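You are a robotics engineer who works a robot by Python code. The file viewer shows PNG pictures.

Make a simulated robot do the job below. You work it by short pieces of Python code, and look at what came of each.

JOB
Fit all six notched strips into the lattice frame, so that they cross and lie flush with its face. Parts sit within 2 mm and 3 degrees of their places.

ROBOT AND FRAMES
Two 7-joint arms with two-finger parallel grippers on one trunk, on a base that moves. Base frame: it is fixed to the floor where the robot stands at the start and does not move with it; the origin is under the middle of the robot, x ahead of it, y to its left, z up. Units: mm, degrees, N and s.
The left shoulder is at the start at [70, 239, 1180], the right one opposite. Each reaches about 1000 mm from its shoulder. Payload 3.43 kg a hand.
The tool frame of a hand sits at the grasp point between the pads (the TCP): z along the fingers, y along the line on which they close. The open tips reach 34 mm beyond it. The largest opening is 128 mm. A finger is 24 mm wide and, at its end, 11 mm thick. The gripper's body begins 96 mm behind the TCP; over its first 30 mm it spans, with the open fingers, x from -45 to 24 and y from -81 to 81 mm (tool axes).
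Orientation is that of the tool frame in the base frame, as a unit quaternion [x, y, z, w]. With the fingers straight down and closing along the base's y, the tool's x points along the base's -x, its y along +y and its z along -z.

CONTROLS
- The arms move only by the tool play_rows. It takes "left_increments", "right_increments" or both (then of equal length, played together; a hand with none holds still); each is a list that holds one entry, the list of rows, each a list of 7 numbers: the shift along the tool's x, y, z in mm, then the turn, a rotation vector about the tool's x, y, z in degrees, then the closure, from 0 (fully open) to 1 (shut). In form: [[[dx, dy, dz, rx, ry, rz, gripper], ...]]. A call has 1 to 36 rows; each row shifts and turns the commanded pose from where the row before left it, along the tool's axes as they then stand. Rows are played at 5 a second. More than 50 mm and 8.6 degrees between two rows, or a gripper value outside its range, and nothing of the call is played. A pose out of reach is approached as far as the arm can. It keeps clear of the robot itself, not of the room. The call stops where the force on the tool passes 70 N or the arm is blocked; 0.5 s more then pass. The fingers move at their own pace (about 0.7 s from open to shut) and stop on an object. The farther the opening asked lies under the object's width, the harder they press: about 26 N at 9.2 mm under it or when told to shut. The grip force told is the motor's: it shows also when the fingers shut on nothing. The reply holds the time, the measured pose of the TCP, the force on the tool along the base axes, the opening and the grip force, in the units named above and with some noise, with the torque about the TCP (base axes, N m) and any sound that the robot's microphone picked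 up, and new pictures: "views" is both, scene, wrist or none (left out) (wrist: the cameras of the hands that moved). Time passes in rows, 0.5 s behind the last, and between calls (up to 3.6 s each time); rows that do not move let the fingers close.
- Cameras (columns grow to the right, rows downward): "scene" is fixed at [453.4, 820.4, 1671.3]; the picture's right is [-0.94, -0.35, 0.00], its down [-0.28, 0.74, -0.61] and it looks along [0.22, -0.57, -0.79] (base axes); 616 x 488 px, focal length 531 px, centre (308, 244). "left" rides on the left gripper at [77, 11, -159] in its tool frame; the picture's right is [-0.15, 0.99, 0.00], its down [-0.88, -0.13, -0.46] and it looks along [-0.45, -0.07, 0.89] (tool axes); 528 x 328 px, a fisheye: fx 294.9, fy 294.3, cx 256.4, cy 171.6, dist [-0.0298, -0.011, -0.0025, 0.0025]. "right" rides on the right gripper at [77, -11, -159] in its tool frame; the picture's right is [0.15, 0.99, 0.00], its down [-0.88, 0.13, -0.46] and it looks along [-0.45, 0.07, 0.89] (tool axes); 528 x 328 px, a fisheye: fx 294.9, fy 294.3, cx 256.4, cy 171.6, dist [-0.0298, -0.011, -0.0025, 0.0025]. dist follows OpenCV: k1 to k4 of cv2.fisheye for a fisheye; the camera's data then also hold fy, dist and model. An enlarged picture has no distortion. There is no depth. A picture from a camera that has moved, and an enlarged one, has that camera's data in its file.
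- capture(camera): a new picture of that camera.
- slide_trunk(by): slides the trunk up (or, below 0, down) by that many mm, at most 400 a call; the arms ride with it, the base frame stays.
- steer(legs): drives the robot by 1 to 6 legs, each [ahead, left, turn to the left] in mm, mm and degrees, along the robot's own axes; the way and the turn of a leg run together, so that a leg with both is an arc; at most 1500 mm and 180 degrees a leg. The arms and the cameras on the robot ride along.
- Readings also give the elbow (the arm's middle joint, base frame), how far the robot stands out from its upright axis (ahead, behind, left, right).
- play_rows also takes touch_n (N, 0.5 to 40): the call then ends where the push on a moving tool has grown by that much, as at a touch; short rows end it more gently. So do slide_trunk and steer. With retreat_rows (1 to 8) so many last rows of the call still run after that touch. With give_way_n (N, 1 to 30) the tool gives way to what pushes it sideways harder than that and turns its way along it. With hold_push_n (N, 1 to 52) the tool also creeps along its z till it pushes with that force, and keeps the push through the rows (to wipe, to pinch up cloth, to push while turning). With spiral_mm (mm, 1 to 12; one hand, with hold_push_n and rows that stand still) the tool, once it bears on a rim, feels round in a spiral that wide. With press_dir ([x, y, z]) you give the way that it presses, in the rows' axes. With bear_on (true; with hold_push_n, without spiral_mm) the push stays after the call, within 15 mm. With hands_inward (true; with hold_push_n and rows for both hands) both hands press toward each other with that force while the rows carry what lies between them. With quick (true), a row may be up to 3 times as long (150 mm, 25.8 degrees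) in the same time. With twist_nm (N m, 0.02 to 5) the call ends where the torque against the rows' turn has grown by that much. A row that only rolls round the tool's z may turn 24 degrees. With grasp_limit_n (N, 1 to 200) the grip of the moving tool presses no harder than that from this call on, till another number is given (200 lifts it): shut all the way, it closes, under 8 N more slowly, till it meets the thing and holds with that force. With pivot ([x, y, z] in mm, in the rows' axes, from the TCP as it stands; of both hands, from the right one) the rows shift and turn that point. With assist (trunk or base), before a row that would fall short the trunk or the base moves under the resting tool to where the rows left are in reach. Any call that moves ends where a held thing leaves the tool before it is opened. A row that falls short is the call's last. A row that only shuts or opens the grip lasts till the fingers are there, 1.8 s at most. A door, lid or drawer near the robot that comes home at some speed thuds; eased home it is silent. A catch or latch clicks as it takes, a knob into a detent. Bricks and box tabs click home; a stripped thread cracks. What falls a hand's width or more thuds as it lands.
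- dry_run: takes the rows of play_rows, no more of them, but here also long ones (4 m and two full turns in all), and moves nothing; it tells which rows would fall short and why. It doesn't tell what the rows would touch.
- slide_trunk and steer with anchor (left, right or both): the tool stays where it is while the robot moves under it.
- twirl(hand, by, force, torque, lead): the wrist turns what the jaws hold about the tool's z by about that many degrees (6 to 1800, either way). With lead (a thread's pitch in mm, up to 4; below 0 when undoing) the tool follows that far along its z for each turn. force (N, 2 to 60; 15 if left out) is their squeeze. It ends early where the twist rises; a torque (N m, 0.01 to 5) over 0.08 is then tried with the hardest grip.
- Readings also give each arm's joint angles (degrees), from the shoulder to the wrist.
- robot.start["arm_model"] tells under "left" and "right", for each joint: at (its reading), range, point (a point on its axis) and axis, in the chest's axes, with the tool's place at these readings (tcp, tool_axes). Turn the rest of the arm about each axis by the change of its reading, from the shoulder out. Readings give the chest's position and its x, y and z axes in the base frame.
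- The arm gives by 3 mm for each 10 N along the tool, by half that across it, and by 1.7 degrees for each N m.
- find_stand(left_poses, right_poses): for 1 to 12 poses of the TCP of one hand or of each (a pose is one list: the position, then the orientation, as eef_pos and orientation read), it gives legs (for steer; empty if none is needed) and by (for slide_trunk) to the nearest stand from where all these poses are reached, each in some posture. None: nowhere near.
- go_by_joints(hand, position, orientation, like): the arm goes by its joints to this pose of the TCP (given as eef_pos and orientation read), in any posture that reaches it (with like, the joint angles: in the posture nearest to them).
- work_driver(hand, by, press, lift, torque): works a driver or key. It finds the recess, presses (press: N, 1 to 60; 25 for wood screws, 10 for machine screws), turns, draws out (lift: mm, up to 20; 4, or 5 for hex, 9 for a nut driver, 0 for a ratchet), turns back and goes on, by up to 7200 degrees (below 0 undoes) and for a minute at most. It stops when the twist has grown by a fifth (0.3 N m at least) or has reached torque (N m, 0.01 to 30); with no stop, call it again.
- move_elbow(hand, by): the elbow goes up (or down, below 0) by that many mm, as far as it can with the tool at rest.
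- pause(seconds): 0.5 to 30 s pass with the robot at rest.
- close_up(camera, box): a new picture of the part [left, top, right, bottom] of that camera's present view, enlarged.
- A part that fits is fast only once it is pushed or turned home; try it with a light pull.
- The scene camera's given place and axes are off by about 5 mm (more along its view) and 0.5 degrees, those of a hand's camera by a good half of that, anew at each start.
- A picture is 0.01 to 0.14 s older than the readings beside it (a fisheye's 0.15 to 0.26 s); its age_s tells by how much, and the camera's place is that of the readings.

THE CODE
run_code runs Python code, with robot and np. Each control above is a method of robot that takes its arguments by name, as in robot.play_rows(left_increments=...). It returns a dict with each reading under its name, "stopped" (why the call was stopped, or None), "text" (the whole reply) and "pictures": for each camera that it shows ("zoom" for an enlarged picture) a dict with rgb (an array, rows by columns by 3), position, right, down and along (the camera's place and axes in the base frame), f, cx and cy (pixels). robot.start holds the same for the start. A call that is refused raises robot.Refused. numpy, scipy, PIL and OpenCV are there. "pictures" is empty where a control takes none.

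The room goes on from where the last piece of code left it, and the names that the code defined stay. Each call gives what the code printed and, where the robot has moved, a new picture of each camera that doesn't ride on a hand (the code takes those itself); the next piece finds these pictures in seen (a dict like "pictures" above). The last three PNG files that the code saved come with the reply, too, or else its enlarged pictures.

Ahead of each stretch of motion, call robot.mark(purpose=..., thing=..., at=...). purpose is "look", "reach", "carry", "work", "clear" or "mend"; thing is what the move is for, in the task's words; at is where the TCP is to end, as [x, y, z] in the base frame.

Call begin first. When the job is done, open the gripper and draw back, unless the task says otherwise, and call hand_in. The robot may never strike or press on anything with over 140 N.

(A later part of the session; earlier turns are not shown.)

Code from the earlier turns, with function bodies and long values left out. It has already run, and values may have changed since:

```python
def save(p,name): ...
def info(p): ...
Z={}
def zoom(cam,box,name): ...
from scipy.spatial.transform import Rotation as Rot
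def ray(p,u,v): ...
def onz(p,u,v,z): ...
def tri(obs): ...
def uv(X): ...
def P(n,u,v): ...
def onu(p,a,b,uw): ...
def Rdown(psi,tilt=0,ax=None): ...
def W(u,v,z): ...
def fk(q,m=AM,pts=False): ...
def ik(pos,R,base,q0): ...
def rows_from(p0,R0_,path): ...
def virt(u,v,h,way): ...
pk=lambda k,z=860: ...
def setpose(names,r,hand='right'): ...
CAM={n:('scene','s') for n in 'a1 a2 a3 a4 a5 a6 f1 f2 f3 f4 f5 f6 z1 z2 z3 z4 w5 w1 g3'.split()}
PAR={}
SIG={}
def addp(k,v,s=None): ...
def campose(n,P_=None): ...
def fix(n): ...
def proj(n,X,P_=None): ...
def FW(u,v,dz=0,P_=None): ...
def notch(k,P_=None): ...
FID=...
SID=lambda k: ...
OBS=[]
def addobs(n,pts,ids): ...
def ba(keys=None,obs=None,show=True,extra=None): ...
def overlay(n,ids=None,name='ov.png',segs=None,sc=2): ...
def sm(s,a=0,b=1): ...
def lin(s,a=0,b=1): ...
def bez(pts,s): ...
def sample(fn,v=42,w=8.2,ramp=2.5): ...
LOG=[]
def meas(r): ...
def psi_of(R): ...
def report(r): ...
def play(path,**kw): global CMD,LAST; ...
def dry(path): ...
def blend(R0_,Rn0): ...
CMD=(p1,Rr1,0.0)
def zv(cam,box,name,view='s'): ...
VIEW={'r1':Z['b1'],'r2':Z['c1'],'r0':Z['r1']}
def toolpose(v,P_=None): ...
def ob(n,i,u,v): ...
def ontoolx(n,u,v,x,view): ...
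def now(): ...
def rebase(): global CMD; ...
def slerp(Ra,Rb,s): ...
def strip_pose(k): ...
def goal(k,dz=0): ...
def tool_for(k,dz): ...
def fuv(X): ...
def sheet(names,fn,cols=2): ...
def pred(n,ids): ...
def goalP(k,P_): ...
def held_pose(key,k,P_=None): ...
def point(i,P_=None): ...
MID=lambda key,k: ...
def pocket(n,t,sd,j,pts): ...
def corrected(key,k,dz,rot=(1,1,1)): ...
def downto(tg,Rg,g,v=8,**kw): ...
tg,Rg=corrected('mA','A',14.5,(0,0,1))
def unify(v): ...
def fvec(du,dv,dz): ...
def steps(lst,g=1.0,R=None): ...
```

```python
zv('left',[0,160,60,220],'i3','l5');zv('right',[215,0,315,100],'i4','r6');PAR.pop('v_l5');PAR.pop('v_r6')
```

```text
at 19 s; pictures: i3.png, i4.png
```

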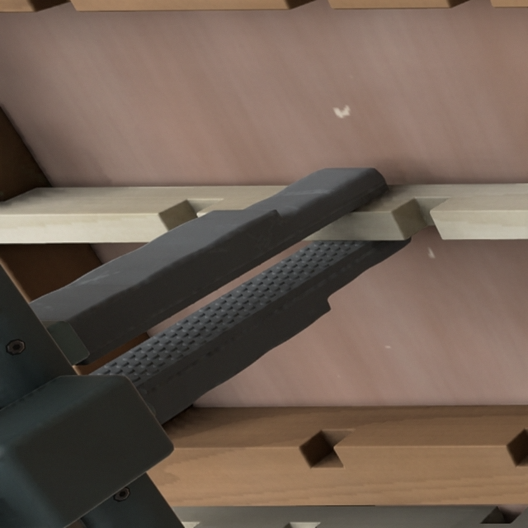

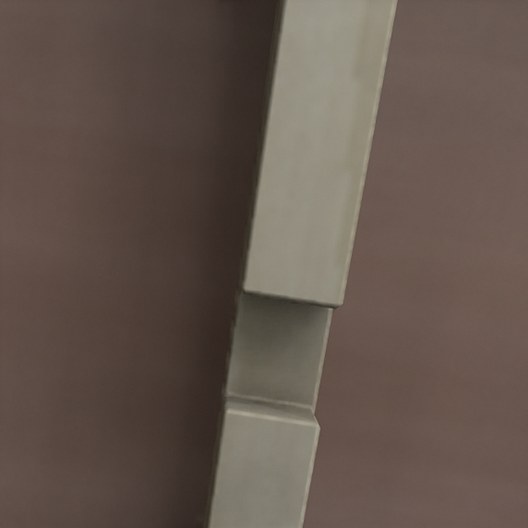

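```python
def rebase():
    global CMD
    p,R=now();p2,R2=meas(LAST);CMD=((p+p2)/2,slerp(R,R2,.5),CMD[2]);return CMD[0],CMD[1]
def play(path,**kw):
    global CMD,LAST
    for i in range(0,len(path),36):
        ch=path[i:i+36];r=robot.play_rows(right_increments=[rows_from(CMD[0],CMD[1],ch)],**kw);LAST=r;CMD=ch[-1];LOG.append((CMD,r));report(r)
        if r['stopped']: break
    return r
GS={'B':-19,'D':19,'F':19,'C':0,'E':0};GO=0.755
def grasp_pt(k):
    o,R=strip_pose(k);return o+R.apply([GS[k],0,16.3])
p,R=rebase();gp=grasp_pt('B');tg=gp+[0,0,36];ps0=psi_of(R);ps1=PAR['sB'][2];b0=blend(R,Rdown(ps0))
path=[(p,R,GO)]+sample(lambda s:(bez([p,p+[0,0,60],p+[0,0,90],p+[0,0,90],tg+[0,0,60],tg+[0,0,40],tg],s),b0(s)*Rdown(ps0+(ps1-ps0)*sm(s,.5,.9)),GO))
print(np.array([np.r_[fuv(q[0]),psi_of(q[1])] for q in path]).round())
if dry(path):
    robot.mark(purpose='reach',thing='first short notched strip',at=[float(v) for v in gp])
    r=play(path,views='wrist');save(r['pictures']['right'],'R.png')
    zv('scene',[232,230,335,311],'j0');VIEW['r7']=zv('right',[195,0,335,140],'j1','r7');zv('right',[195,115,320,240],'j2','r7');pred('j1',SID('B')+SID('F'));pred('j2',SID('B'))
```

```text
[[ -12.    1.   16.  108.]
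 [ -12.    1.   28.  108.]
 [ -11.   -1.   56.  108.]
 [  -7.  -28.   84.  108.]
 [  -0.  -67.   93.  108.]
 [   6. -108.   97.  108.]
 [  13. -148.   99.  108.]
 [  20. -189.   99.  108.]
 [  27. -229.  100.  108.]
 [  34. -270.   99.  107.]
 [  40. -310.   98.  107.]
 [  47. -351.   96.  107.]
 [  54. -391.   93.  107.]
 [  61. -431.   89.  107.]
 [  67. -471.   83.  107.]
 [  74. -510.   72.  107.]
 [  76. -526.   55.  107.]
 [  76. -526.   47.  107.]]
18 every row is in reach
t 23.9 stop None p [911.9 -59.  896. ] psi 106.83 | err [ 1.07 -0.56  1.13] [-0.16 -0.02  0.29] | F [0.2, 0.1, -0.2] T [0.01, 0.03, 0.02] w 31.1 0.0 q [106.4, 67.4, -121.0, 83.3, -82.0, 75.0, 112.1] elb [632.5, -240.3, 1218.6] ch [133.7, 212.5, 1178.1] [("right joints allow a turn about the tool's z of", [60.0, -280.0])]
j1 [((-1, -1, -1), (275, 61)), ((-1, -1, 1), (340, 72)), ((2, -1, -1), (232, 349)), ((2, -1, 1), (289, 358)), ((2, 1, -1), (222, 415)), ((2, 1, 1), (278, 423)), ((-1, -1, -1), (54, 290)), ((-1, -1, 1), (114, 299))]
j2 [((0, -1, -1), (183, 388)), ((0, -1, 1), (245, 396)), ((0, 1, -1), (175, 445)), ((0, 1, 1), (235, 453))]
at 24 s; pictures: scene, j0.png, j1.png, j2.png
```

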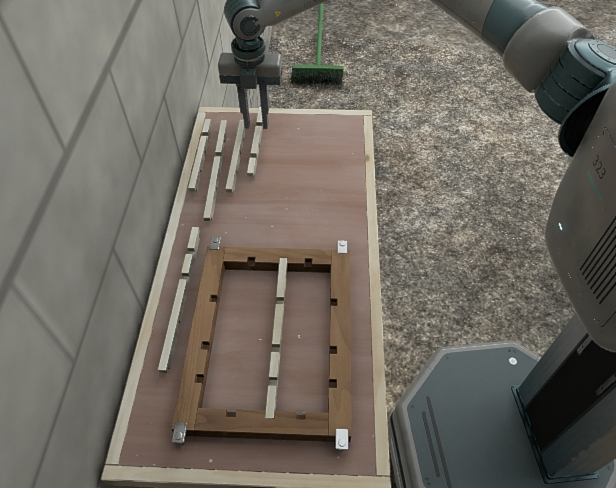

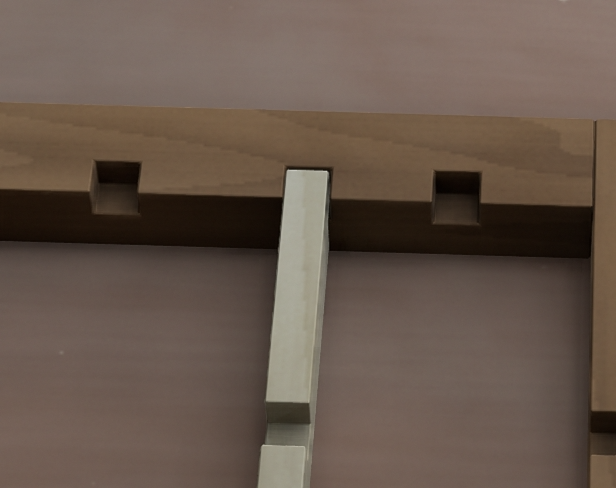

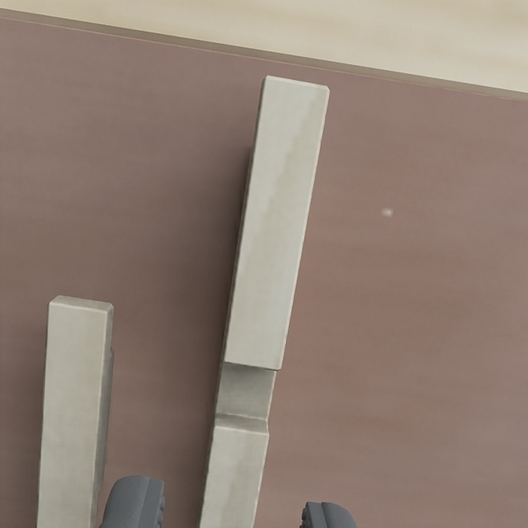

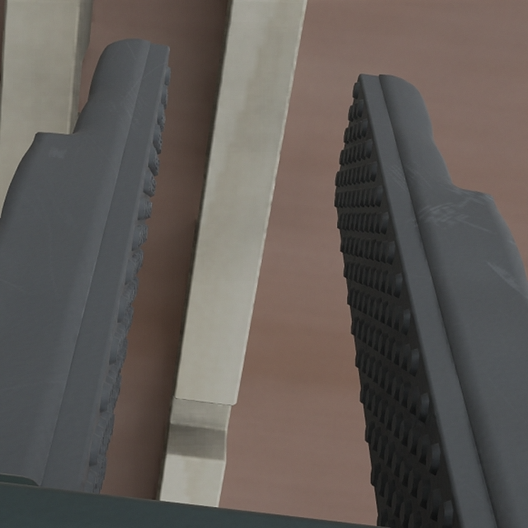

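```python
VS=[.7,.7,.7,.12,.12,.12];SIG['v_r7']=(np.zeros(6),np.array(VS))
for i,q in [(('B',-1,-1,-1),(265,77)),(('B',-1,-1,1),(329,88)),(('B',2,-1,-1),(224,362)),(('B',2,-1,1),(281,371)),(('B',2,1,-1),(214,427)),(('B',2,1,1),(269,435)),(('F',-1,-1,-1),(49,302)),(('F',-1,-1,1),(108,311))]: ob('j1',('s',)+i,*q)
for i,q in [((0,-1,-1),(176,398)),((0,-1,1),(237,405)),((0,1,-1),(167,453)),((0,1,1),(226,461))]: ob('j2',('s','B')+i,*q)
addp('fA',[0,0,0,0,0,0],[1,1,.2,.05,.3,.3])
addobs('j0',[(286,169),(328,170),(266,401),(309,403),(260,445),(305,446)],MID('fA','A'));addobs('i1',[(293,150),(343,151),(289,203),(337,205),(271,395),(324,397)],MID('fA','A'))
ba(show=False);print({k:PAR[k] for k in('right','frame','zt','sd','sB','sF','fA','v_r7')})
print(toolpose('r7')[0],grasp_pt('B'))
save(robot.capture(camera='right')['pictures']['right'],'R.png');zv('right',[60,0,200,140],'j3','r7');zv('right',[0,60,200,230],'j4','r7')
```

```text
{'right': array([-0.59, -0.01, -3.44, -0.35,  0.11, -0.03]), 'frame': array([678.78, 420.38, 848.83,  17.65]), 'zt': array([819.3]), 'sd': array([ 13.48,  23.62, 155.46, 115.49,  15.54]), 'sB': array([905.32, -38.92, 106.65]), 'sF': array([929.86,  21.44, 106.96]), 'fA': array([ 0.41,  0.42,  0.03, -0.02, -0.  ,  0.04]), 'v_r7': array([ 1.  , -0.9 , -0.99,  0.05,  0.09,  0.  ])}
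[911.88 -59.53 897.23] [910.76 -57.13 859.22]
at 24 s; pictures: R.png, j3.png, j4.png
```

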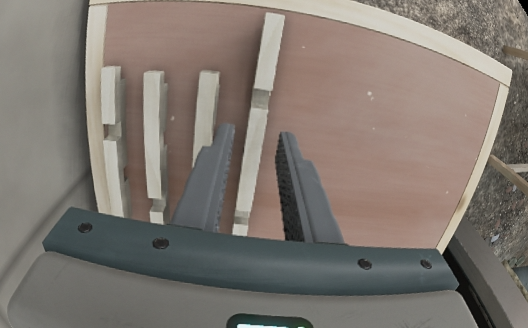

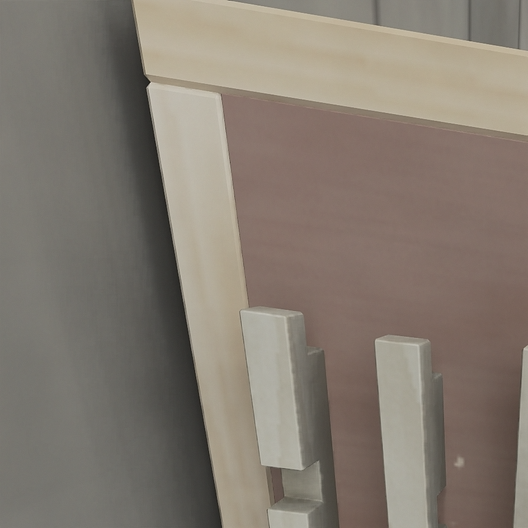

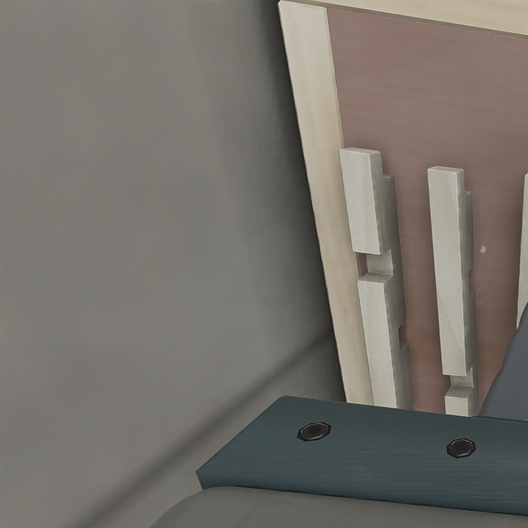

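```python
for i,q in [(('D',-1,-1,-1),(240,311)),(('D',-1,-1,1),(286,318)),(('D',0,-1,-1),(261,464)),(('D',0,-1,1),(303,471)),(('E',-1,-1,-1),(375,339)),(('E',-1,-1,1),(421,346))]: ob('j3',('s',)+i,*q)
ba(show=False);print({k:PAR[k] for k in('frame','zt','sB','sD','sE','v_r7')})
def onu2(n,a,b,uw):
    o,d=ray(fix(n),a,b);o2=fuv(o);d2=fuv(o+d)-o2;return (o2+d2*(uw-o2[0])/d2[0])[1:].round(1)
for uw in (240,245,250,255,260): print(uw,onu2('z1',142,247,uw),onu2('z1',79,3,uw),onu2('j4',328,330,uw),onu2('j4',150,465,uw))
print({k:fuv(strip_pose(k)[0]) for k in 'CDEF'},'table edge',fuv(onz(fix('j3'),218,520,818)))
def truebase(v):
    global CMD
    o,R=toolpose(v);CMD=(o,Rot.from_matrix(R),CMD[2]);return CMD[0],CMD[1]
def grasp(k,view,ps,Rg=None,tg=None):
    p,R=truebase(view);tg=grasp_pt(k) if tg is None else tg;Rg=Rg or Rdown(ps);g=CMD[2]
    path=sample(lambda s:(np.r_[p[:2]+(tg-p)[:2]*sm(s,0,.55),p[2]+(tg[2]-p[2])*s],slerp(R,Rg,sm(s,0,.55)),g),v=16,ramp=2)
    return play(path+[(tg,Rg,1.0),(tg,Rg,1.0)])
r=grasp('B','r7',PAR['sB'][2])
VIEW['r8']=zv('right',[200,0,335,135],'k1','r8');zv('right',[195,115,320,240],'k2','r8');zv('scene',[200,100,303,181],'k3');pred('k1',SID('B'));pred('k2',SID('B'));pred('k3',SID('B'))
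```

```text
{'frame': array([678.79, 420.39, 848.82,  17.64]), 'zt': array([819.29]), 'sB': array([905.31, -38.93, 106.65]), 'sD': array([1008.36,   46.87,  107.72]), 'sE': array([954.46,  74.61, 109.  ]), 'v_r7': array([ 0.97, -0.9 , -0.98,  0.05,  0.1 ,  0.  ])}
240 [-425.8  -23.6] [-428.6  166.5] [-464.4  -25.9] [-466.3   88. ]
245 [-439.1  -36.5] [-441.9  156.5] [-459.8  -33.6] [-461.8   84. ]
250 [-452.4  -49.3] [-455.2  146.5] [-455.1  -41.3] [-457.2   80. ]
255 [-465.6  -62.2] [-468.5  136.5] [-450.5  -49.1] [-452.7   76. ]
260 [-478.9  -75.1] [-481.8  126.5] [-445.9  -56.8] [-448.1   72. ]
{'C': array([174.51, -75.7 ,  -5.92]), 'D': array([ 200.85, -455.85,   -5.92]), 'E': array([ 157.89, -413.07,   -5.92]), 'F': array([ 118.34, -456.28,   -5.92])} table edge [ 240.83 -489.84  -30.82]
t 25.9 stop None p [910.3 -57.5 859.9] psi 106.83 | err [-0.46 -0.37  0.7 ] [-0.16 -0.02  0.18] | F [0.6, -1.1, -0.2] T [0.0, -0.04, 0.0] w 13.3 26.5 q [102.9, 66.5, -122.6, 82.6, -82.1, 70.1, 112.3] elb [638.5, -234.0, 1210.4] ch [134.1, 213.2, 1180.2] [('left_mean force', [0.25, 0.09, 0.1]), ('right_mean force', [0.16, 0.48, 0.41]), ("right joints allow a turn about the tool's z of", [60.0, -280.0])]
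k1 [((-1, -1, -1), (278, 38)), ((-1, -1, 1), (360, 53)), ((2, -1, -1), (224, 395)), ((2, -1, 1), (294, 405)), ((2, 1, -1), (212, 473)), ((2, 1, 1), (279, 483))]
k2 [((0, -1, -1), (175, 498)), ((0, -1, 1), (246, 506)), ((2, 1, -1), (248, 18)), ((2, 1, 1), (335, 31))]
k3 [((-1, -1, -1), (354, 43)), ((-1, -1, 1), (386, 44)), ((-1, 1, -1), (282, 436)), ((-1, 1, 1), (319, 437)), ((0, -1, -1), (304, 319)), ((0, -1, 1), (339, 320)), ((0, 1, -1), (298, 347)), ((0, 1, 1), (334, 348)), ((2, -1, -1), (337, 133)), ((2, -1, 1), (371, 134)), ((2, 1, -1), (333, 158)), ((2, 1, 1), (366, 159))]
at 26 s; pictures: scene, k1.png, k2.png, k3.png
```

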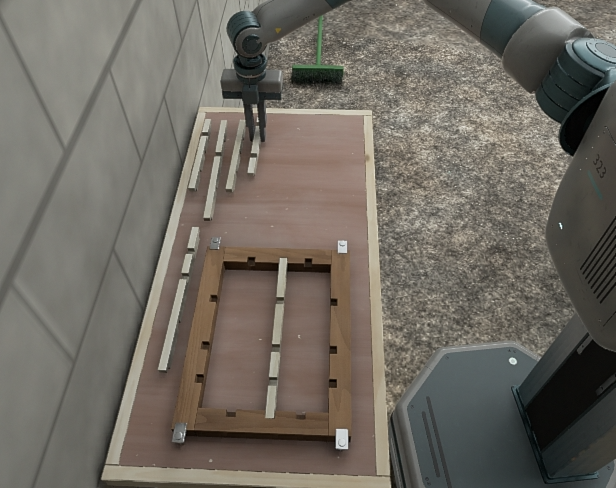

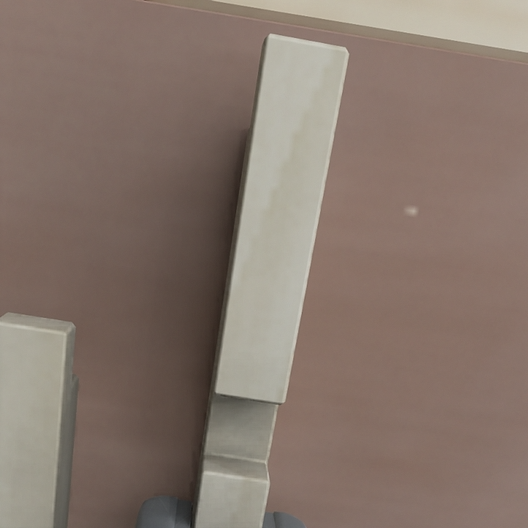

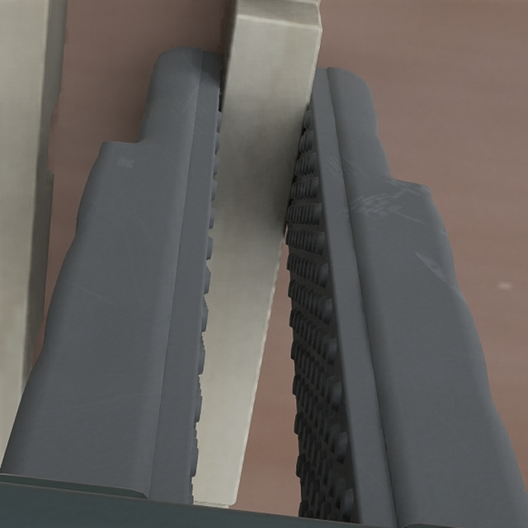

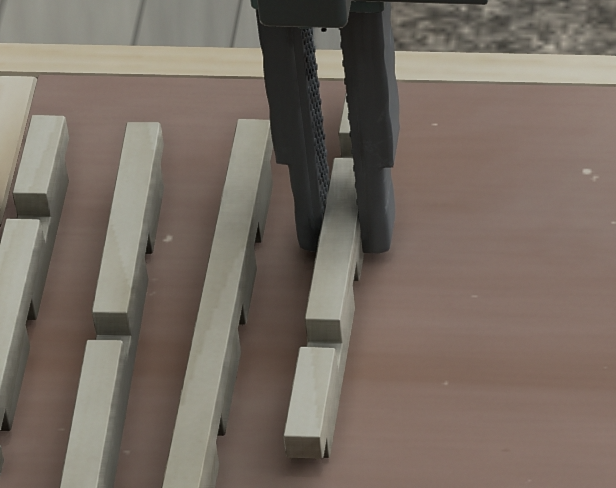

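```python
def set_inhand(k,psi,z=16.6):
    Rt=Rdown(psi);sR=strip_pose(k)[1];return (Rt.inv().apply(sR.apply([-GS[k],0,-z])),Rt.inv()*sR)
INH=set_inhand('B',PAR['sB'][2])
def strip_ends(q,k):
    L=PAR['sd'][2] if k in 'ACE' else PAR['sd'][3];o=q[0]+q[1].apply(INH[0]);R=q[1]*INH[1]
    return np.array([fuv(o+R.apply([s*L,0,-24])) for s in(-1,1)])
def show(path,k=None):
    print(np.array([np.r_[fuv(q[0]),psi_of(q[1]),max(fuv(q[0]+q[1].apply(x))[0] for x in HULL),(strip_ends(q,k).ravel() if k else [])] for q in path]).round().astype(int))
HULL=[[x,y,z] for x in(-25,25) for y in(-65,65) for z in(-96,-142)]+[[105,y,-175] for y in(-30,10)]+[[-48,y,-110] for y in(-35,35)]+[[55*np.cos(a),55*np.sin(a),-236] for a in np.arange(0,6.28,.4)]
p,R=rebase();tg,Rg=tool_for('B',28.5);ps0=psi_of(R);ps1=psi_of(Rg);b0=blend(R,Rdown(ps0));b1=blend(Rg,Rdown(ps1));print(tg,ps0,ps1)
path=sample(lambda s:(bez([p,p+[0,0,70],p+[0,0,90],tg+[0,0,60],tg+[0,0,40],tg],s),b0(s)*b1(1-s)*Rdown(ps0+(ps1-ps0)*sm(s,.12,.9)),1.0),ramp=3)
show(path,'B')
if dry(path):
    robot.mark(purpose='carry',thing='first short notched strip',at=[float(v) for v in tool_for('B',0)[0]])
    r=play(path,views='wrist');save(r['pictures']['right'],'R.png')
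```

```text
[715.03 369.12 893.92] 106.76937734813829 197.644560728526
[[  77 -525   21  107  142   76 -622  -20   79 -391  -20]
 [  76 -520   43  107  142   75 -617    3   79 -386    2]
 [  73 -492   66  111  139   78 -589   26   66 -358   25]
 [  68 -453   78  118  137   86 -548   37   43 -321   37]
 [  63 -413   84  126  133   94 -505   44   20 -286   43]
 [  58 -373   88  134  132  101 -460   48   -2 -253   47]
 [  53 -333   91  142  137  108 -412   50  -23 -223   50]
 [  48 -293   92  150  141  114 -364   52  -43 -194   51]
 [  43 -253   92  158  143  118 -314   52  -61 -168   52]
 [  38 -213   92  166  143  121 -263   51  -77 -144   51]
 [  33 -175   90  174  142  122 -213   49  -90 -122   49]
 [  29 -137   87  183  138  122 -162   46 -101 -102   46]
 [  24 -100   81  191  132  120 -112   40 -109  -84   40]
 [  20  -70   69  197  126  117  -71   28 -114  -68   28]
 [  19  -60   52  198  124  115  -60   11 -115  -60   11]
 [  19  -60   45  198  124  115  -60    4 -115  -60    4]]
16 every row is in reach
t 30.2 stop None p [713.3 371.5 893.6] psi 197.61 | err [-1.73  2.38 -0.32] [-0.21 -0.15 -0.04] | F [0.0, 0.6, -0.1] T [0.02, 0.02, 0.02] w 13.3 26.4 q [100.2, 26.7, -112.2, 101.8, -84.5, 71.1, 80.6] elb [722.1, 46.6, 1236.0] ch [133.5, 214.5, 1179.2] [("right joints allow a turn about the tool's z of", [90.0, -250.0])]
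at 30 s; pictures: scene, R.png
```

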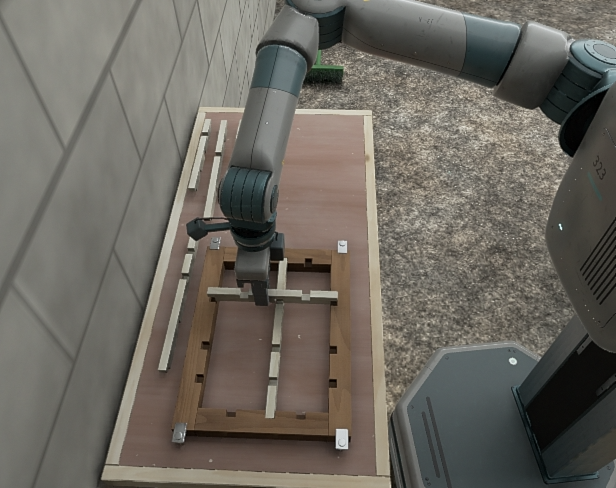

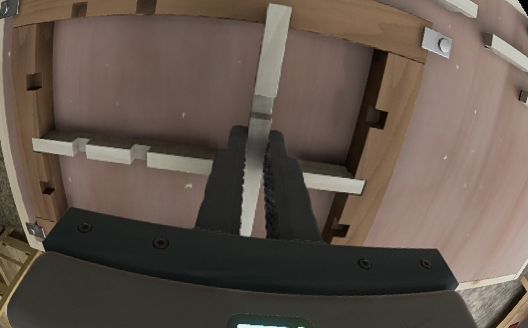

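```python
zv('scene',[190,255,293,336],'m1');zv('scene',[255,255,358,336],'m2');VIEW['r9']=zv('right',[200,0,335,135],'m3','r9')
addp('mB',[0,0,28,0,0,0],[9,9,9,.4,.4,1])
for n in('m1','m2','m3'): pred(n,MID('mB','B'))
```

```text
m1 [((-1, -1, -1), (104, 229)), ((-1, -1, 1), (111, 191)), ((2, -1, -1), (298, 235)), ((2, -1, 1), (303, 197)), ((2, 1, -1), (350, 237)), ((2, 1, 1), (355, 199))]
m2 [((-1, 1, -1), (494, 253)), ((-1, 1, 1), (494, 215)), ((0, -1, -1), (279, 247)), ((0, -1, 1), (281, 208)), ((0, 1, -1), (332, 248)), ((0, 1, 1), (333, 210))]
m3 [((-1, -1, -1), (283, 38)), ((-1, -1, 1), (364, 53)), ((2, -1, -1), (229, 395)), ((2, -1, 1), (298, 405)), ((2, 1, -1), (217, 473)), ((2, 1, 1), (284, 483))]
at 30 s; pictures: m1.png, m2.png, m3.png
```

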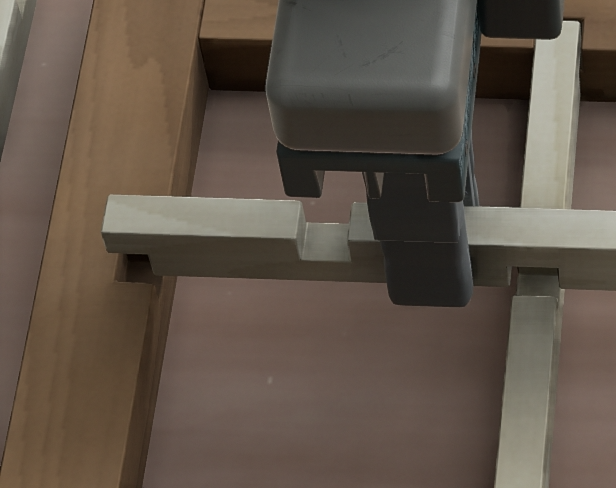

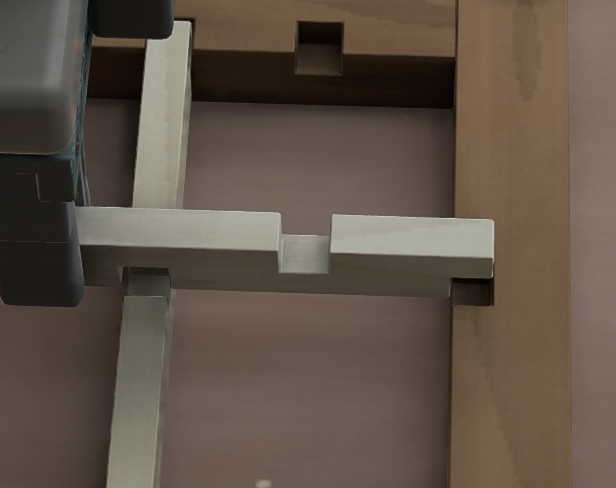

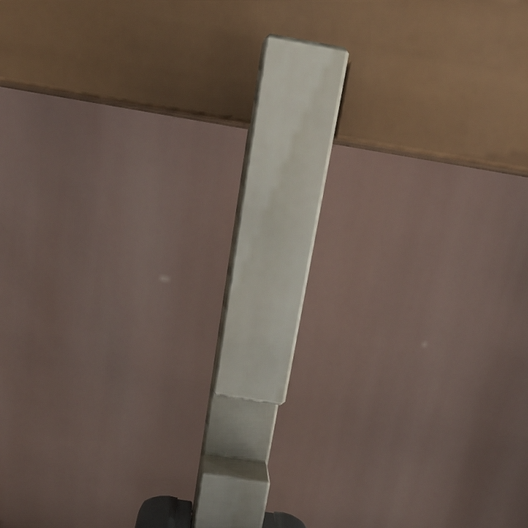

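```python
zv('right',[343,83,413,153],'m4','r9');zv('right',[0,45,70,115],'m5','r9');zv('right',[60,0,170,30],'m6','r9')
for n in('m4','m5','m6'): pred(n,FID)
```

```text
m4 [((-1, 2, -1, 0), (183, 342)), ((-1, 2, -1, 1), (276, 356)), ((-1, 2, 1, 0), (226, 222)), ((-1, 2, 1, 1), (322, 237))]
m5 [((1, 1, 1, 0), (390, 517)), ((1, 1, 1, 1), (342, 510)), ((1, 2, -1, 0), (339, 343)), ((1, 2, -1, 1), (285, 335)), ((1, 2, 1, 0), (318, 274)), ((1, 2, 1, 1), (263, 266)), ((1, 2, -1, 0), (528, 87)), ((1, 2, -1, 1), (516, 16)), ((1, 2, 1, 0), (452, 74)), ((1, 2, 1, 1), (438, 2)), (('c', 1, 1), (249, 39))]
m6 [((1, 1, -1, 0), (470, 318)), ((1, 1, -1, 1), (468, 248)), ((1, 1, 1, 0), (395, 305)), ((1, 1, 1, 1), (390, 234)), ((1, 2, -1, 0), (179, 268)), ((1, 2, -1, 1), (166, 194)), ((1, 2, 1, 0), (100, 255)), ((1, 2, 1, 1), (85, 180))]
at 30 s; pictures: m4.png, m5.png, m6.png
```

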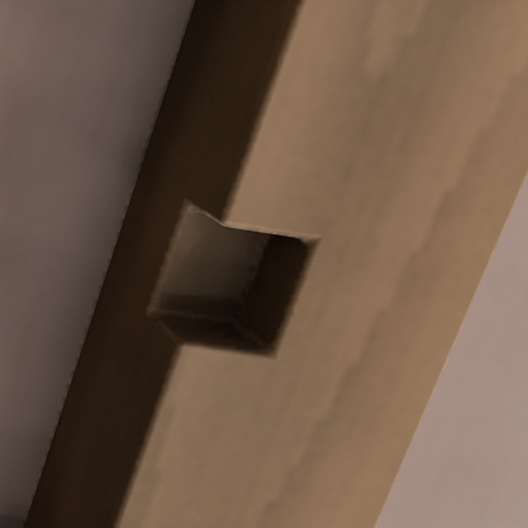

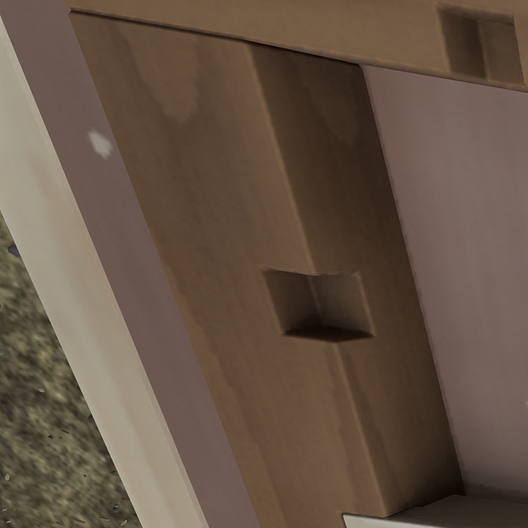

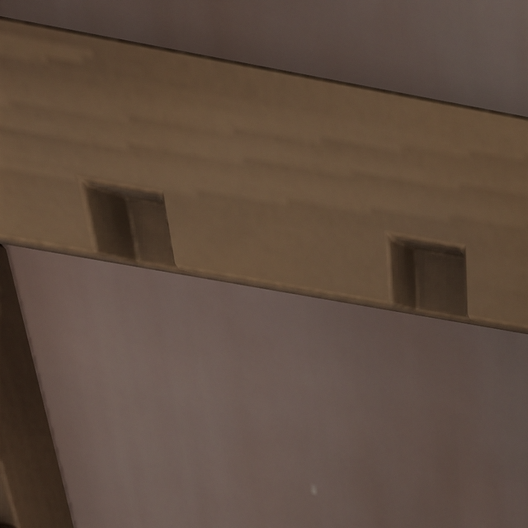

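```python
def held(n,key,k,l):
    for i,q in l: ob(n,('m',key,k)+i,*q)
held('m1','mB','B',[((-1,-1,-1),(101,233)),((-1,-1,1),(108,195)),((2,-1,-1),(295,238)),((2,-1,1),(301,201)),((2,1,-1),(348,240)),((2,1,1),(353,202))])
held('m2','mB','B',[((-1,1,-1),(493,258)),((-1,1,1),(493,219)),((0,-1,-1),(278,251)),((0,-1,1),(280,213)),((0,1,-1),(330,253)),((0,1,1),(332,214))])
HB=[((-1,-1,-1),(267,37)),((-1,-1,1),(347,52)),((2,-1,-1),(215,394)),((2,-1,1),(284,404)),((2,1,-1),(202,471)),((2,1,1),(269,481))]
held('m3','mB','B',HB)
pocket('m4','pu',-1,2,[(181,344),(273,358),(225,223),(322,238)]);pocket('m5','pu',1,2,[(337,344),(283,336),(316,276),(261,268)]);ob('m5',('c',1,1),247,42)
pocket('m6','pv',1,1,[(468,318),(466,248),(393,305),(387,234)]);pocket('m6','pv',1,2,[(176,268),(163,194),(97,254),(82,180)])
def qfit(key,views=()):
    obs=[o for o in OBS if (o[1][0]=='m' and o[1][1]==key) or CAM[o[0]][1] in views]
    ba(keys=[key]+['v_'+v for v in views],obs=obs)
ba(show=False);qfit('mB',['r9']);print({k:PAR[k] for k in('right','frame','fd','sd','fA')},toolpose('r9')[0])
```

```text
mB [ 0.23  2.47 29.46  0.06  0.12 -0.1 ] +- [0.08 0.24 0.39 0.39 0.24 0.15]
v_r9 [ 0.37 -0.18  0.12  0.   -0.01  0.01] +- [0.27 0.3  0.17 0.09 0.05 0.03]
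m1 0.8/1.5; m2 0.4/0.7; m3 1.8/2.6; m4 1.5/2.3; m5 0.9/1.9; m6 0.8/1.3; {'right': array([-0.51, -0.03, -3.46, -0.35,  0.09, -0.04]), 'frame': array([678.71, 420.46, 848.8 ,  17.66]), 'fd': array([104.05, 144.18,  12.55,  15.76]), 'sd': array([ 13.47,  23.64, 155.48, 115.3 ,  15.54]), 'fA': array([ 0.4 ,  0.45,  0.03, -0.02,  0.  ,  0.03])} [713.57 371.62 893.77]
at 30 s; pictures: none, as the robot has not moved
```

```python
def lower(key,k,aim=(0,0),dz=14.5,rot=(0,0,.7),gain=1.0):
    d=PAR[key];p,R=CMD[0],CMD[1];tg,Rg=corrected(key,k,dz,rot);tg=tg+fvec(aim[0],aim[1],0);dv_=(tg-p)*[gain,gain,1]
    H=-dv_[2];n=max(2,int(np.ceil((H-1.5)/4.5)))
    zs=[1.5]+list(1.5+(H-1.5)*np.array([sm(i/n)*.5+.5*i/n for i in range(1,n+1)]))
    return play([(p+[dv_[0],dv_[1],-z],Rg,1.0) for z in zs],touch_n=4)
r=lower('mB','B',(.2,.2))
zv('scene',[190,255,293,336],'n1');zv('scene',[255,255,358,336],'n2');VIEW['r10']=zv('right',[200,0,335,135],'n3','r10');zv('right',[350,88,420,158],'n4','r10');zv('right',[50,0,160,30],'n6','r10');zv('right',[0,50,60,110],'n5','r10')
addp('mB2',[0,0,14.5,0,0,0],[9,9,9,.4,.4,1])
for n in('n1','n2'): pred(n,MID('mB2','B'))
for n in('n4','n5','n6'): pred(n,FID)
sheet(['n1'],'s0.png',1);sheet(['n2'],'s1.png',1);sheet(['n4','n6','n5','n3'],'s2.png')
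```

```text
t 31.5 stop None p [715.4 368.3 879.2] psi 197.61 | err [-0.29  1.33  0.24] [-0.21 -0.15 -0.11] | F [0.0, 0.0, -0.7] T [-0.04, -0.01, -0.01] w 13.3 25.5 q [99.6, 26.7, -113.6, 101.6, -85.4, 69.5, 80.6] elb [722.4, 51.3, 1233.5] ch [133.6, 214.5, 1179.0] [("right joints allow a turn about the tool's z of", [90.0, -250.0])]
n1 [((-1, -1, -1), (111, 253)), ((-1, -1, 1), (118, 216)), ((2, -1, -1), (303, 259)), ((2, -1, 1), (308, 221)), ((2, 1, -1), (354, 261)), ((2, 1, 1), (359, 223))]
n2 [((-1, 1, -1), (491, 278)), ((-1, 1, 1), (492, 239)), ((0, -1, -1), (280, 271)), ((0, -1, 1), (282, 233)), ((0, 1, -1), (332, 273)), ((0, 1, 1), (333, 234))]
n4 [((-1, 2, -1, 0), (159, 351)), ((-1, 2, -1, 1), (256, 365)), ((-1, 2, 1, 0), (205, 227)), ((-1, 2, 1, 1), (305, 242))]
n5 [((1, 2, -1, 0), (290, 361)), ((1, 2, -1, 1), (225, 351)), ((1, 2, 1, 0), (262, 278)), ((1, 2, 1, 1), (194, 268)), ((1, 2, -1, 0), (510, 48)), ((1, 2, 1, 0), (417, 32))]
n6 [((1, 1, -1, 0), (467, 321)), ((1, 1, -1, 1), (464, 249)), ((1, 1, 1, 0), (391, 308)), ((1, 1, 1, 1), (384, 235)), ((1, 2, -1, 0), (169, 270)), ((1, 2, -1, 1), (154, 194)), ((1, 2, 1, 0), (88, 256)), ((1, 2, 1, 1), (70, 179))]
at 31 s; pictures: scene, s0.png, s1.png, s2.png
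```

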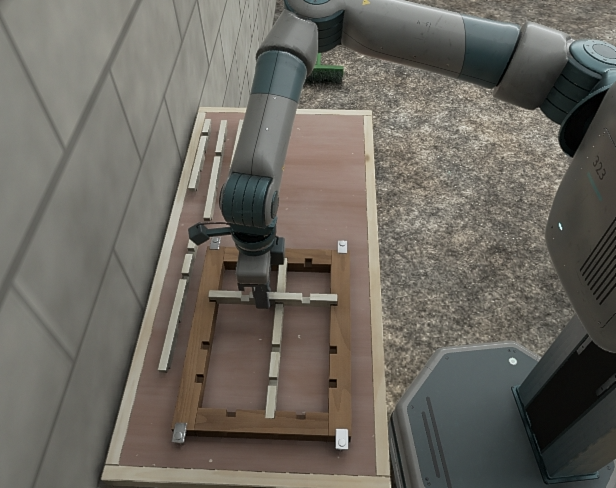

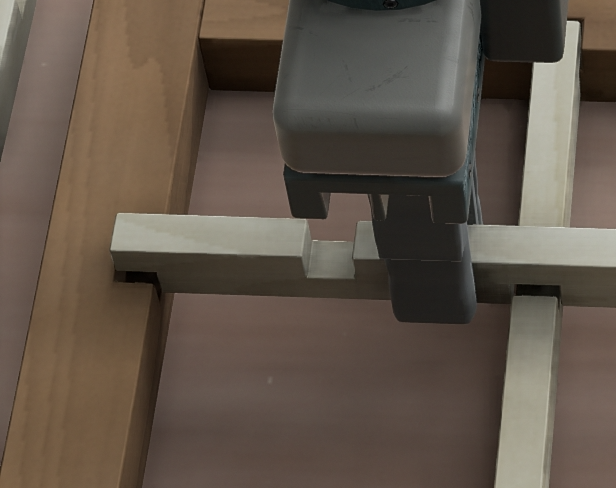

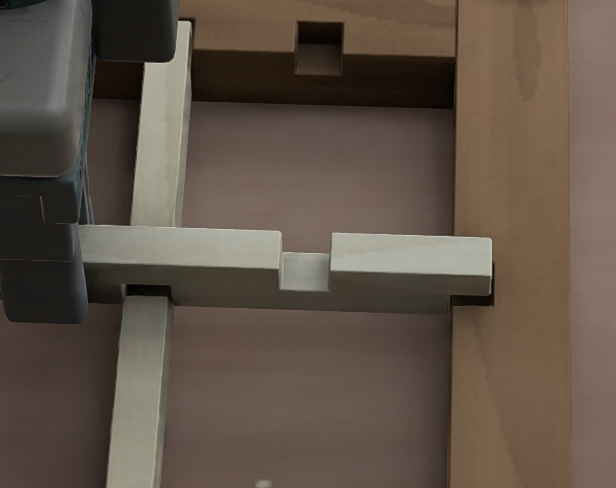

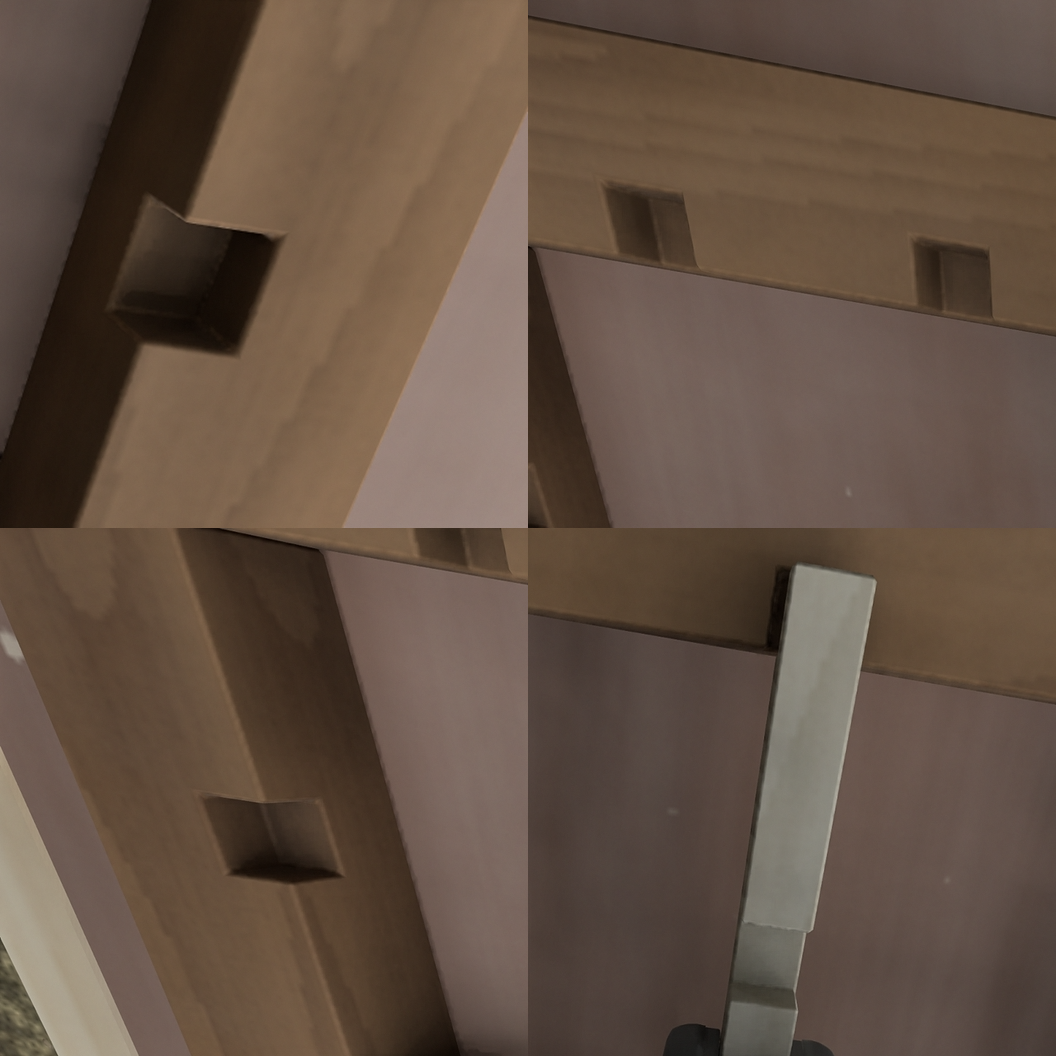

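```python
held('n1','mB2','B',[((-1,-1,-1),(111,250)),((-1,-1,1),(118,213)),((2,-1,-1),(302,256)),((2,-1,1),(308,218)),((2,1,-1),(354,258)),((2,1,1),(359,220))])
held('n2','mB2','B',[((-1,1,-1),(491,276)),((-1,1,1),(491,238)),((0,-1,-1),(279,269)),((0,-1,1),(281,231)),((0,1,-1),(330,271)),((0,1,1),(332,233))])
held('n3','mB2','B',HB)
pocket('n4','pu',-1,2,[(141,343),(238,357),(187,218),(288,234)]);pocket('n5','pu',1,2,[(292,357),(227,348),(265,275),(197,265)])
pocket('n6','pv',1,1,[(465,320),(462,249),(390,307),(383,235)]);pocket('n6','pv',1,2,[(170,269),(155,193),(90,255),(72,179)])
qfit('mB2',['r10'])
```

```text
mB2 [ 0.29 -0.82 14.59  0.04 -0.05 -0.19] +- [0.08 0.23 0.38 0.39 0.24 0.14]
v_r10 [ 0.78  1.2  -1.84 -0.03  0.11  0.02] +- [0.26 0.33 0.17 0.1  0.05 0.03]
n1 0.6/1.1; n2 0.5/0.9; n3 1.0/1.5; n4 1.5/2.3; n5 0.4/0.6; n6 0.6/0.9;
at 31 s; pictures: none, as the robot has not moved
```

```python
def seat(key,k,aim=(0,0),gain=.9,touch=10):
    d=PAR[key];p=CMD[0];tg,Rg=corrected(key,k,0,(0,0,.8));tg=tg+fvec(aim[0],aim[1],0);dv_=(tg-p)*[gain,gain,1];H=-dv_[2]
    zs=[.8,2.3,4.3,7,10,H-1.7,H+.5,H+2,H+3.5,H+5]
    return play([(p+[dv_[0],dv_[1],-z],Rg,1.0) for z in zs],touch_n=touch)
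r=seat('mB2','B',(.15,.1))
zv('scene',[190,255,293,336],'o1');zv('scene',[255,255,358,336],'o2')
addp('fB',[0,0,0,0,0,0],[1,1,.2,.3,.3,.3])
for n in('o1','o2'): pred(n,MID('fB','B'))
```

```text
t 33.1 stop stopped in row 6 (right hand): the force on the tool changed by as much as was asked; the commanded pose now lies on the row's line, as far along as the tool got p [717.1 369.2 878.1] psi 197.61 | err [ 1.79  1.43 18.72] [-0.3  -0.28 -0.26] | F [1.6, 0.0, -0.3] T [0.01, -0.08, -0.02] w 13.3 26.1 q [99.3, 26.5, -113.5, 101.3, -85.6, 69.5, 80.5] elb [723.9, 49.2, 1231.1] ch [133.6, 214.7, 1178.8] [("right joints allow a turn about the tool's z of", [90.0, -250.0]), ('stopped in row 6 (right hand)', "the force on the tool changed by as much as was asked; the commanded pose now lies on the row's line, as far along as the tool got")]
o1 [((-1, -1, -1), (119, 279)), ((-1, -1, 1), (125, 241)), ((2, -1, -1), (308, 285)), ((2, -1, 1), (313, 247)), ((2, 1, -1), (359, 287)), ((2, 1, 1), (363, 249))]
o2 [((-1, 1, -1), (490, 303)), ((-1, 1, 1), (490, 265)), ((0, -1, -1), (281, 296)), ((0, -1, 1), (283, 258)), ((0, 1, -1), (332, 298)), ((0, 1, 1), (334, 260))]
at 33 s; pictures: scene, o1.png, o2.png
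```

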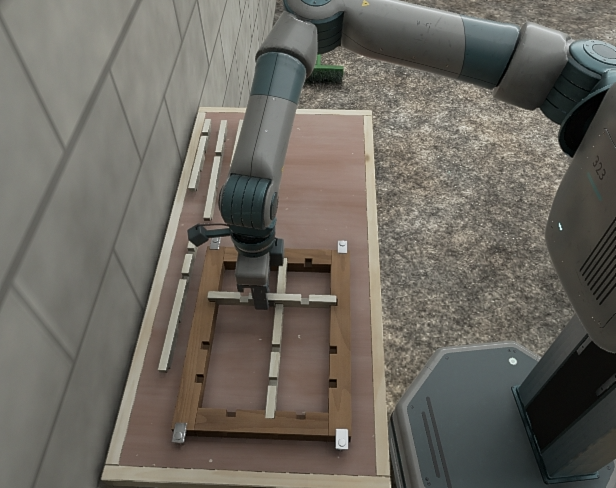

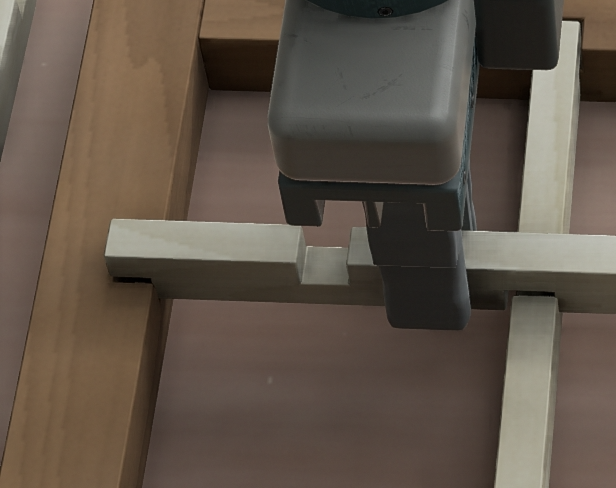

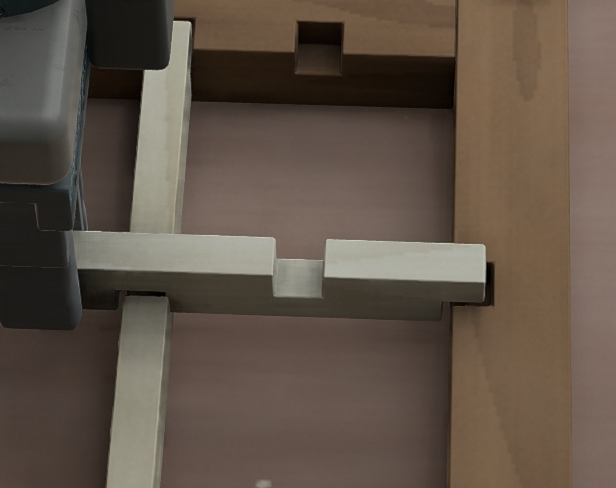

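```python
VIEW['r11']=zv('right',[200,0,335,135],'o3','r11');zv('right',[350,88,420,158],'o4','r11');zv('right',[50,0,160,30],'o6','r11');zv('right',[0,50,60,110],'o5','r11')
zv('right',[250,0,310,45],'o7','r11');zv('left',[0,125,60,185],'o8','l11');PAR.pop('v_l11')
sheet(['o4','o6','o5','o3'],'s2.png')
```

```text
at 33 s; pictures: o7.png, o8.png, s2.png
```

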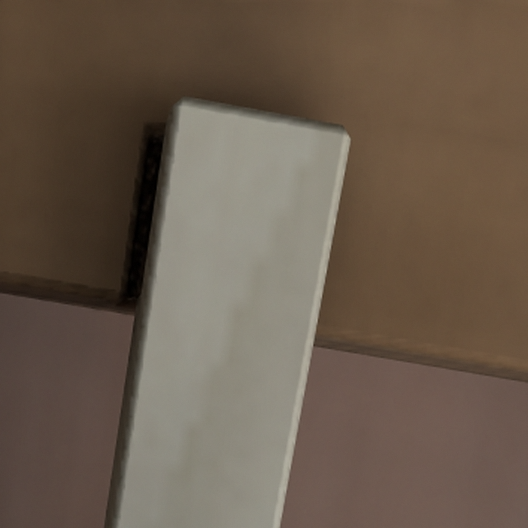

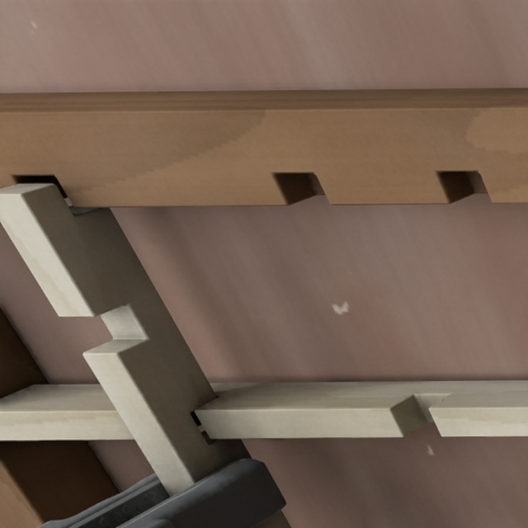

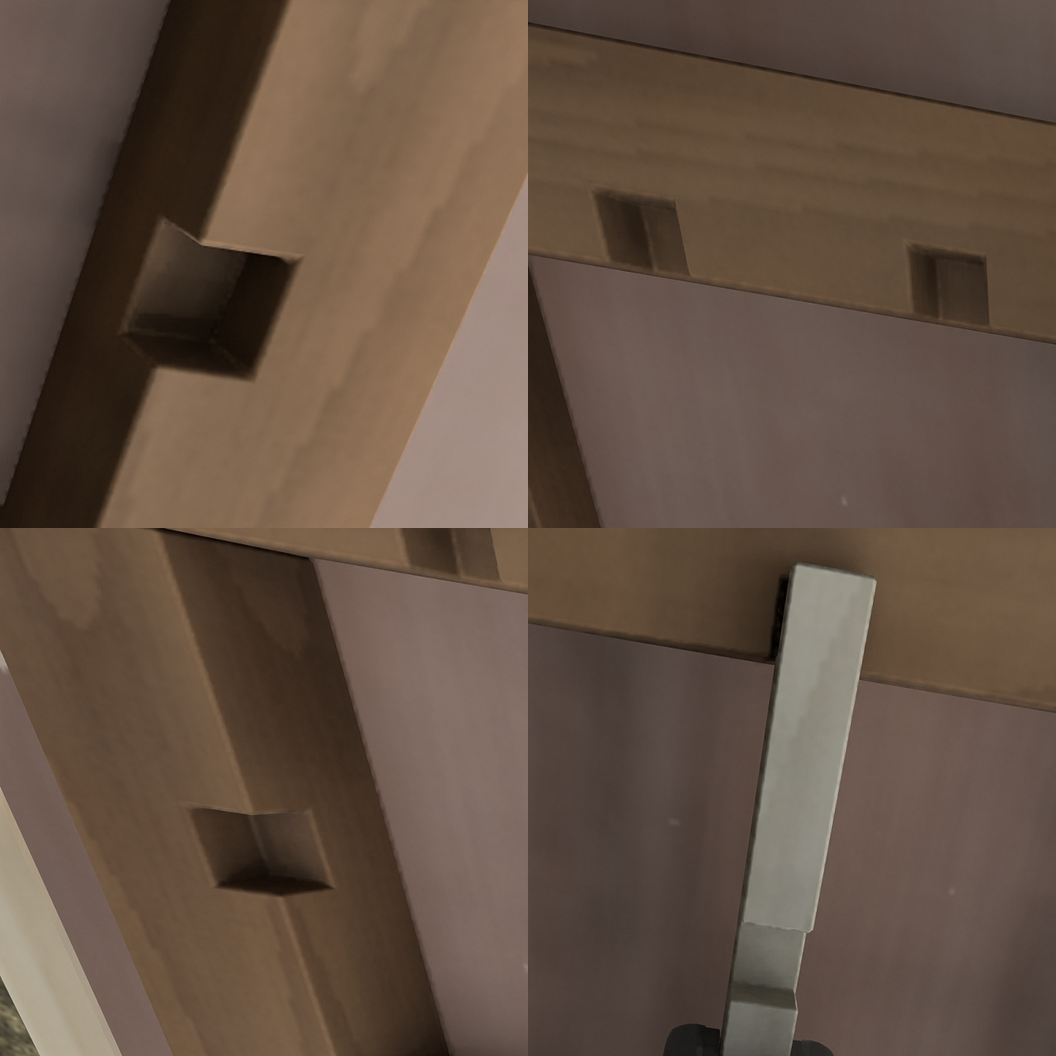

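```python
addp('mB3',[0,0,12,0,0,0],[9,9,9,.4,.4,1])
held('o1','mB3','B',[((-1,-1,-1),(106,256)),((-1,-1,1),(113,219)),((2,-1,-1),(296,262)),((2,-1,1),(302,225)),((2,1,-1),(348,264)),((2,1,1),(353,227))])
held('o2','mB3','B',[((-1,1,-1),(485,282)),((-1,1,1),(485,244)),((0,-1,-1),(273,275)),((0,-1,1),(275,238)),((0,1,-1),(324,277)),((0,1,1),(326,239))])
held('o3','mB3','B',HB)
pocket('o4','pu',-1,2,[(156,368),(253,382),(203,243),(303,258)]);pocket('o5','pu',1,2,[(281,369),(215,359),(253,286),(185,276)])
pocket('o6','pv',1,1,[(461,326),(459,256),(384,314),(377,241)]);pocket('o6','pv',1,2,[(163,276),(147,201),(82,262),(64,187)])
qfit('mB3',['r11'])
for c,r in LOG[-7:]: print(fuv(c[0]),fuv(r['right_eef_pos']),r['right_joint angles'],r['right_orientation'])
```

```text
mB3 [ 2.09 -0.17 11.89  0.12  0.06 -0.19] +- [0.08 0.23 0.38 0.39 0.24 0.14]
v_r11 [ 1.67  0.55  1.21  0.    0.07 -0.01] +- [0.27 0.31 0.16 0.09 0.05 0.03]
o1 0.5/1.1; o2 0.7/1.1; o3 0.9/1.3; o4 0.9/1.4; o5 0.6/0.7; o6 1.4/2.5; [-11.08  -0.3   31.31] [-12.95  -0.77  30.2 ] [113.3, 10.6, -133.6, 101.8, -70.1, 49.9, 172.9] [0.807, -0.591, 0.003, 0.003]
[-10.98   0.45  13.81] [-11.89   0.26  15.7 ] [112.4, 9.6, -135.0, 101.2, -70.4, 48.1, 173.0] [0.807, -0.591, 0.001, 0.003]
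[  75.94 -526.74   46.07] [  76.79 -527.6    47.2 ] [106.4, 67.4, -121.0, 83.3, -82.0, 75.0, 112.1] [0.803, -0.596, 0.001, 0.001]
[  76.27 -525.47   10.4 ] [  75.72 -525.68   11.1 ] [102.9, 66.5, -122.6, 82.6, -82.1, 70.1, 112.3] [0.803, -0.596, 0.001, 0.001]
[ 19.04 -59.94  45.12] [ 18.11 -57.14  44.8 ] [100.2, 26.7, -112.2, 101.8, -84.5, 71.1, 80.6] [0.988, 0.153, 0.001, 0.002]
[ 19.01 -62.18  30.16] [ 19.14 -60.83  30.4 ] [99.6, 26.7, -113.6, 101.6, -85.4, 69.5, 80.6] [0.988, 0.153, 0.001, 0.002]
[ 18.89 -61.31  10.57] [ 21.04 -60.49  29.3 ] [99.3, 26.5, -113.5, 101.3, -85.6, 69.5, 80.5] [0.988, 0.153, 0.002, 0.003]
at 33 s; pictures: none, as the robot has not moved
```

```python
p,R=rebase()
robot.mark(purpose='work',thing='first short notched strip',at=[float(v) for v in tool_for('B',0)[0]])
R2=Rot.from_euler('z',.2,degrees=True)*R
r=play(steps([(-.9,.2,0),(-1.6,.2,0),(-2.2,.2,0)]+[(-2.2,.2,0)]*4,R=R2),hold_push_n=3)
zv('scene',[190,255,293,336],'p1');zv('scene',[255,255,358,336],'p2')
```

```text
t 34.9 stop None p [714.7 367.9 872.4] psi 197.72 | err [ 0.15 -2.11 -5.69] [-0.18  0.02 -0.02] | F [-0.1, 0.2, -0.9] T [-0.01, -0.05, 0.07] w 13.3 26.1 q [98.8, 26.5, -113.7, 101.6, -86.2, 69.2, 80.8] elb [723.7, 49.2, 1230.4] ch [133.5, 214.6, 1179.0] [('left_mean force', [0.11, -0.33, -0.21]), ('right_mean force', [0.08, 0.61, -0.05]), ("right joints allow a turn about the tool's z of", [90.0, -250.0])]
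at 35 s; pictures: scene, p1.png, p2.png
```

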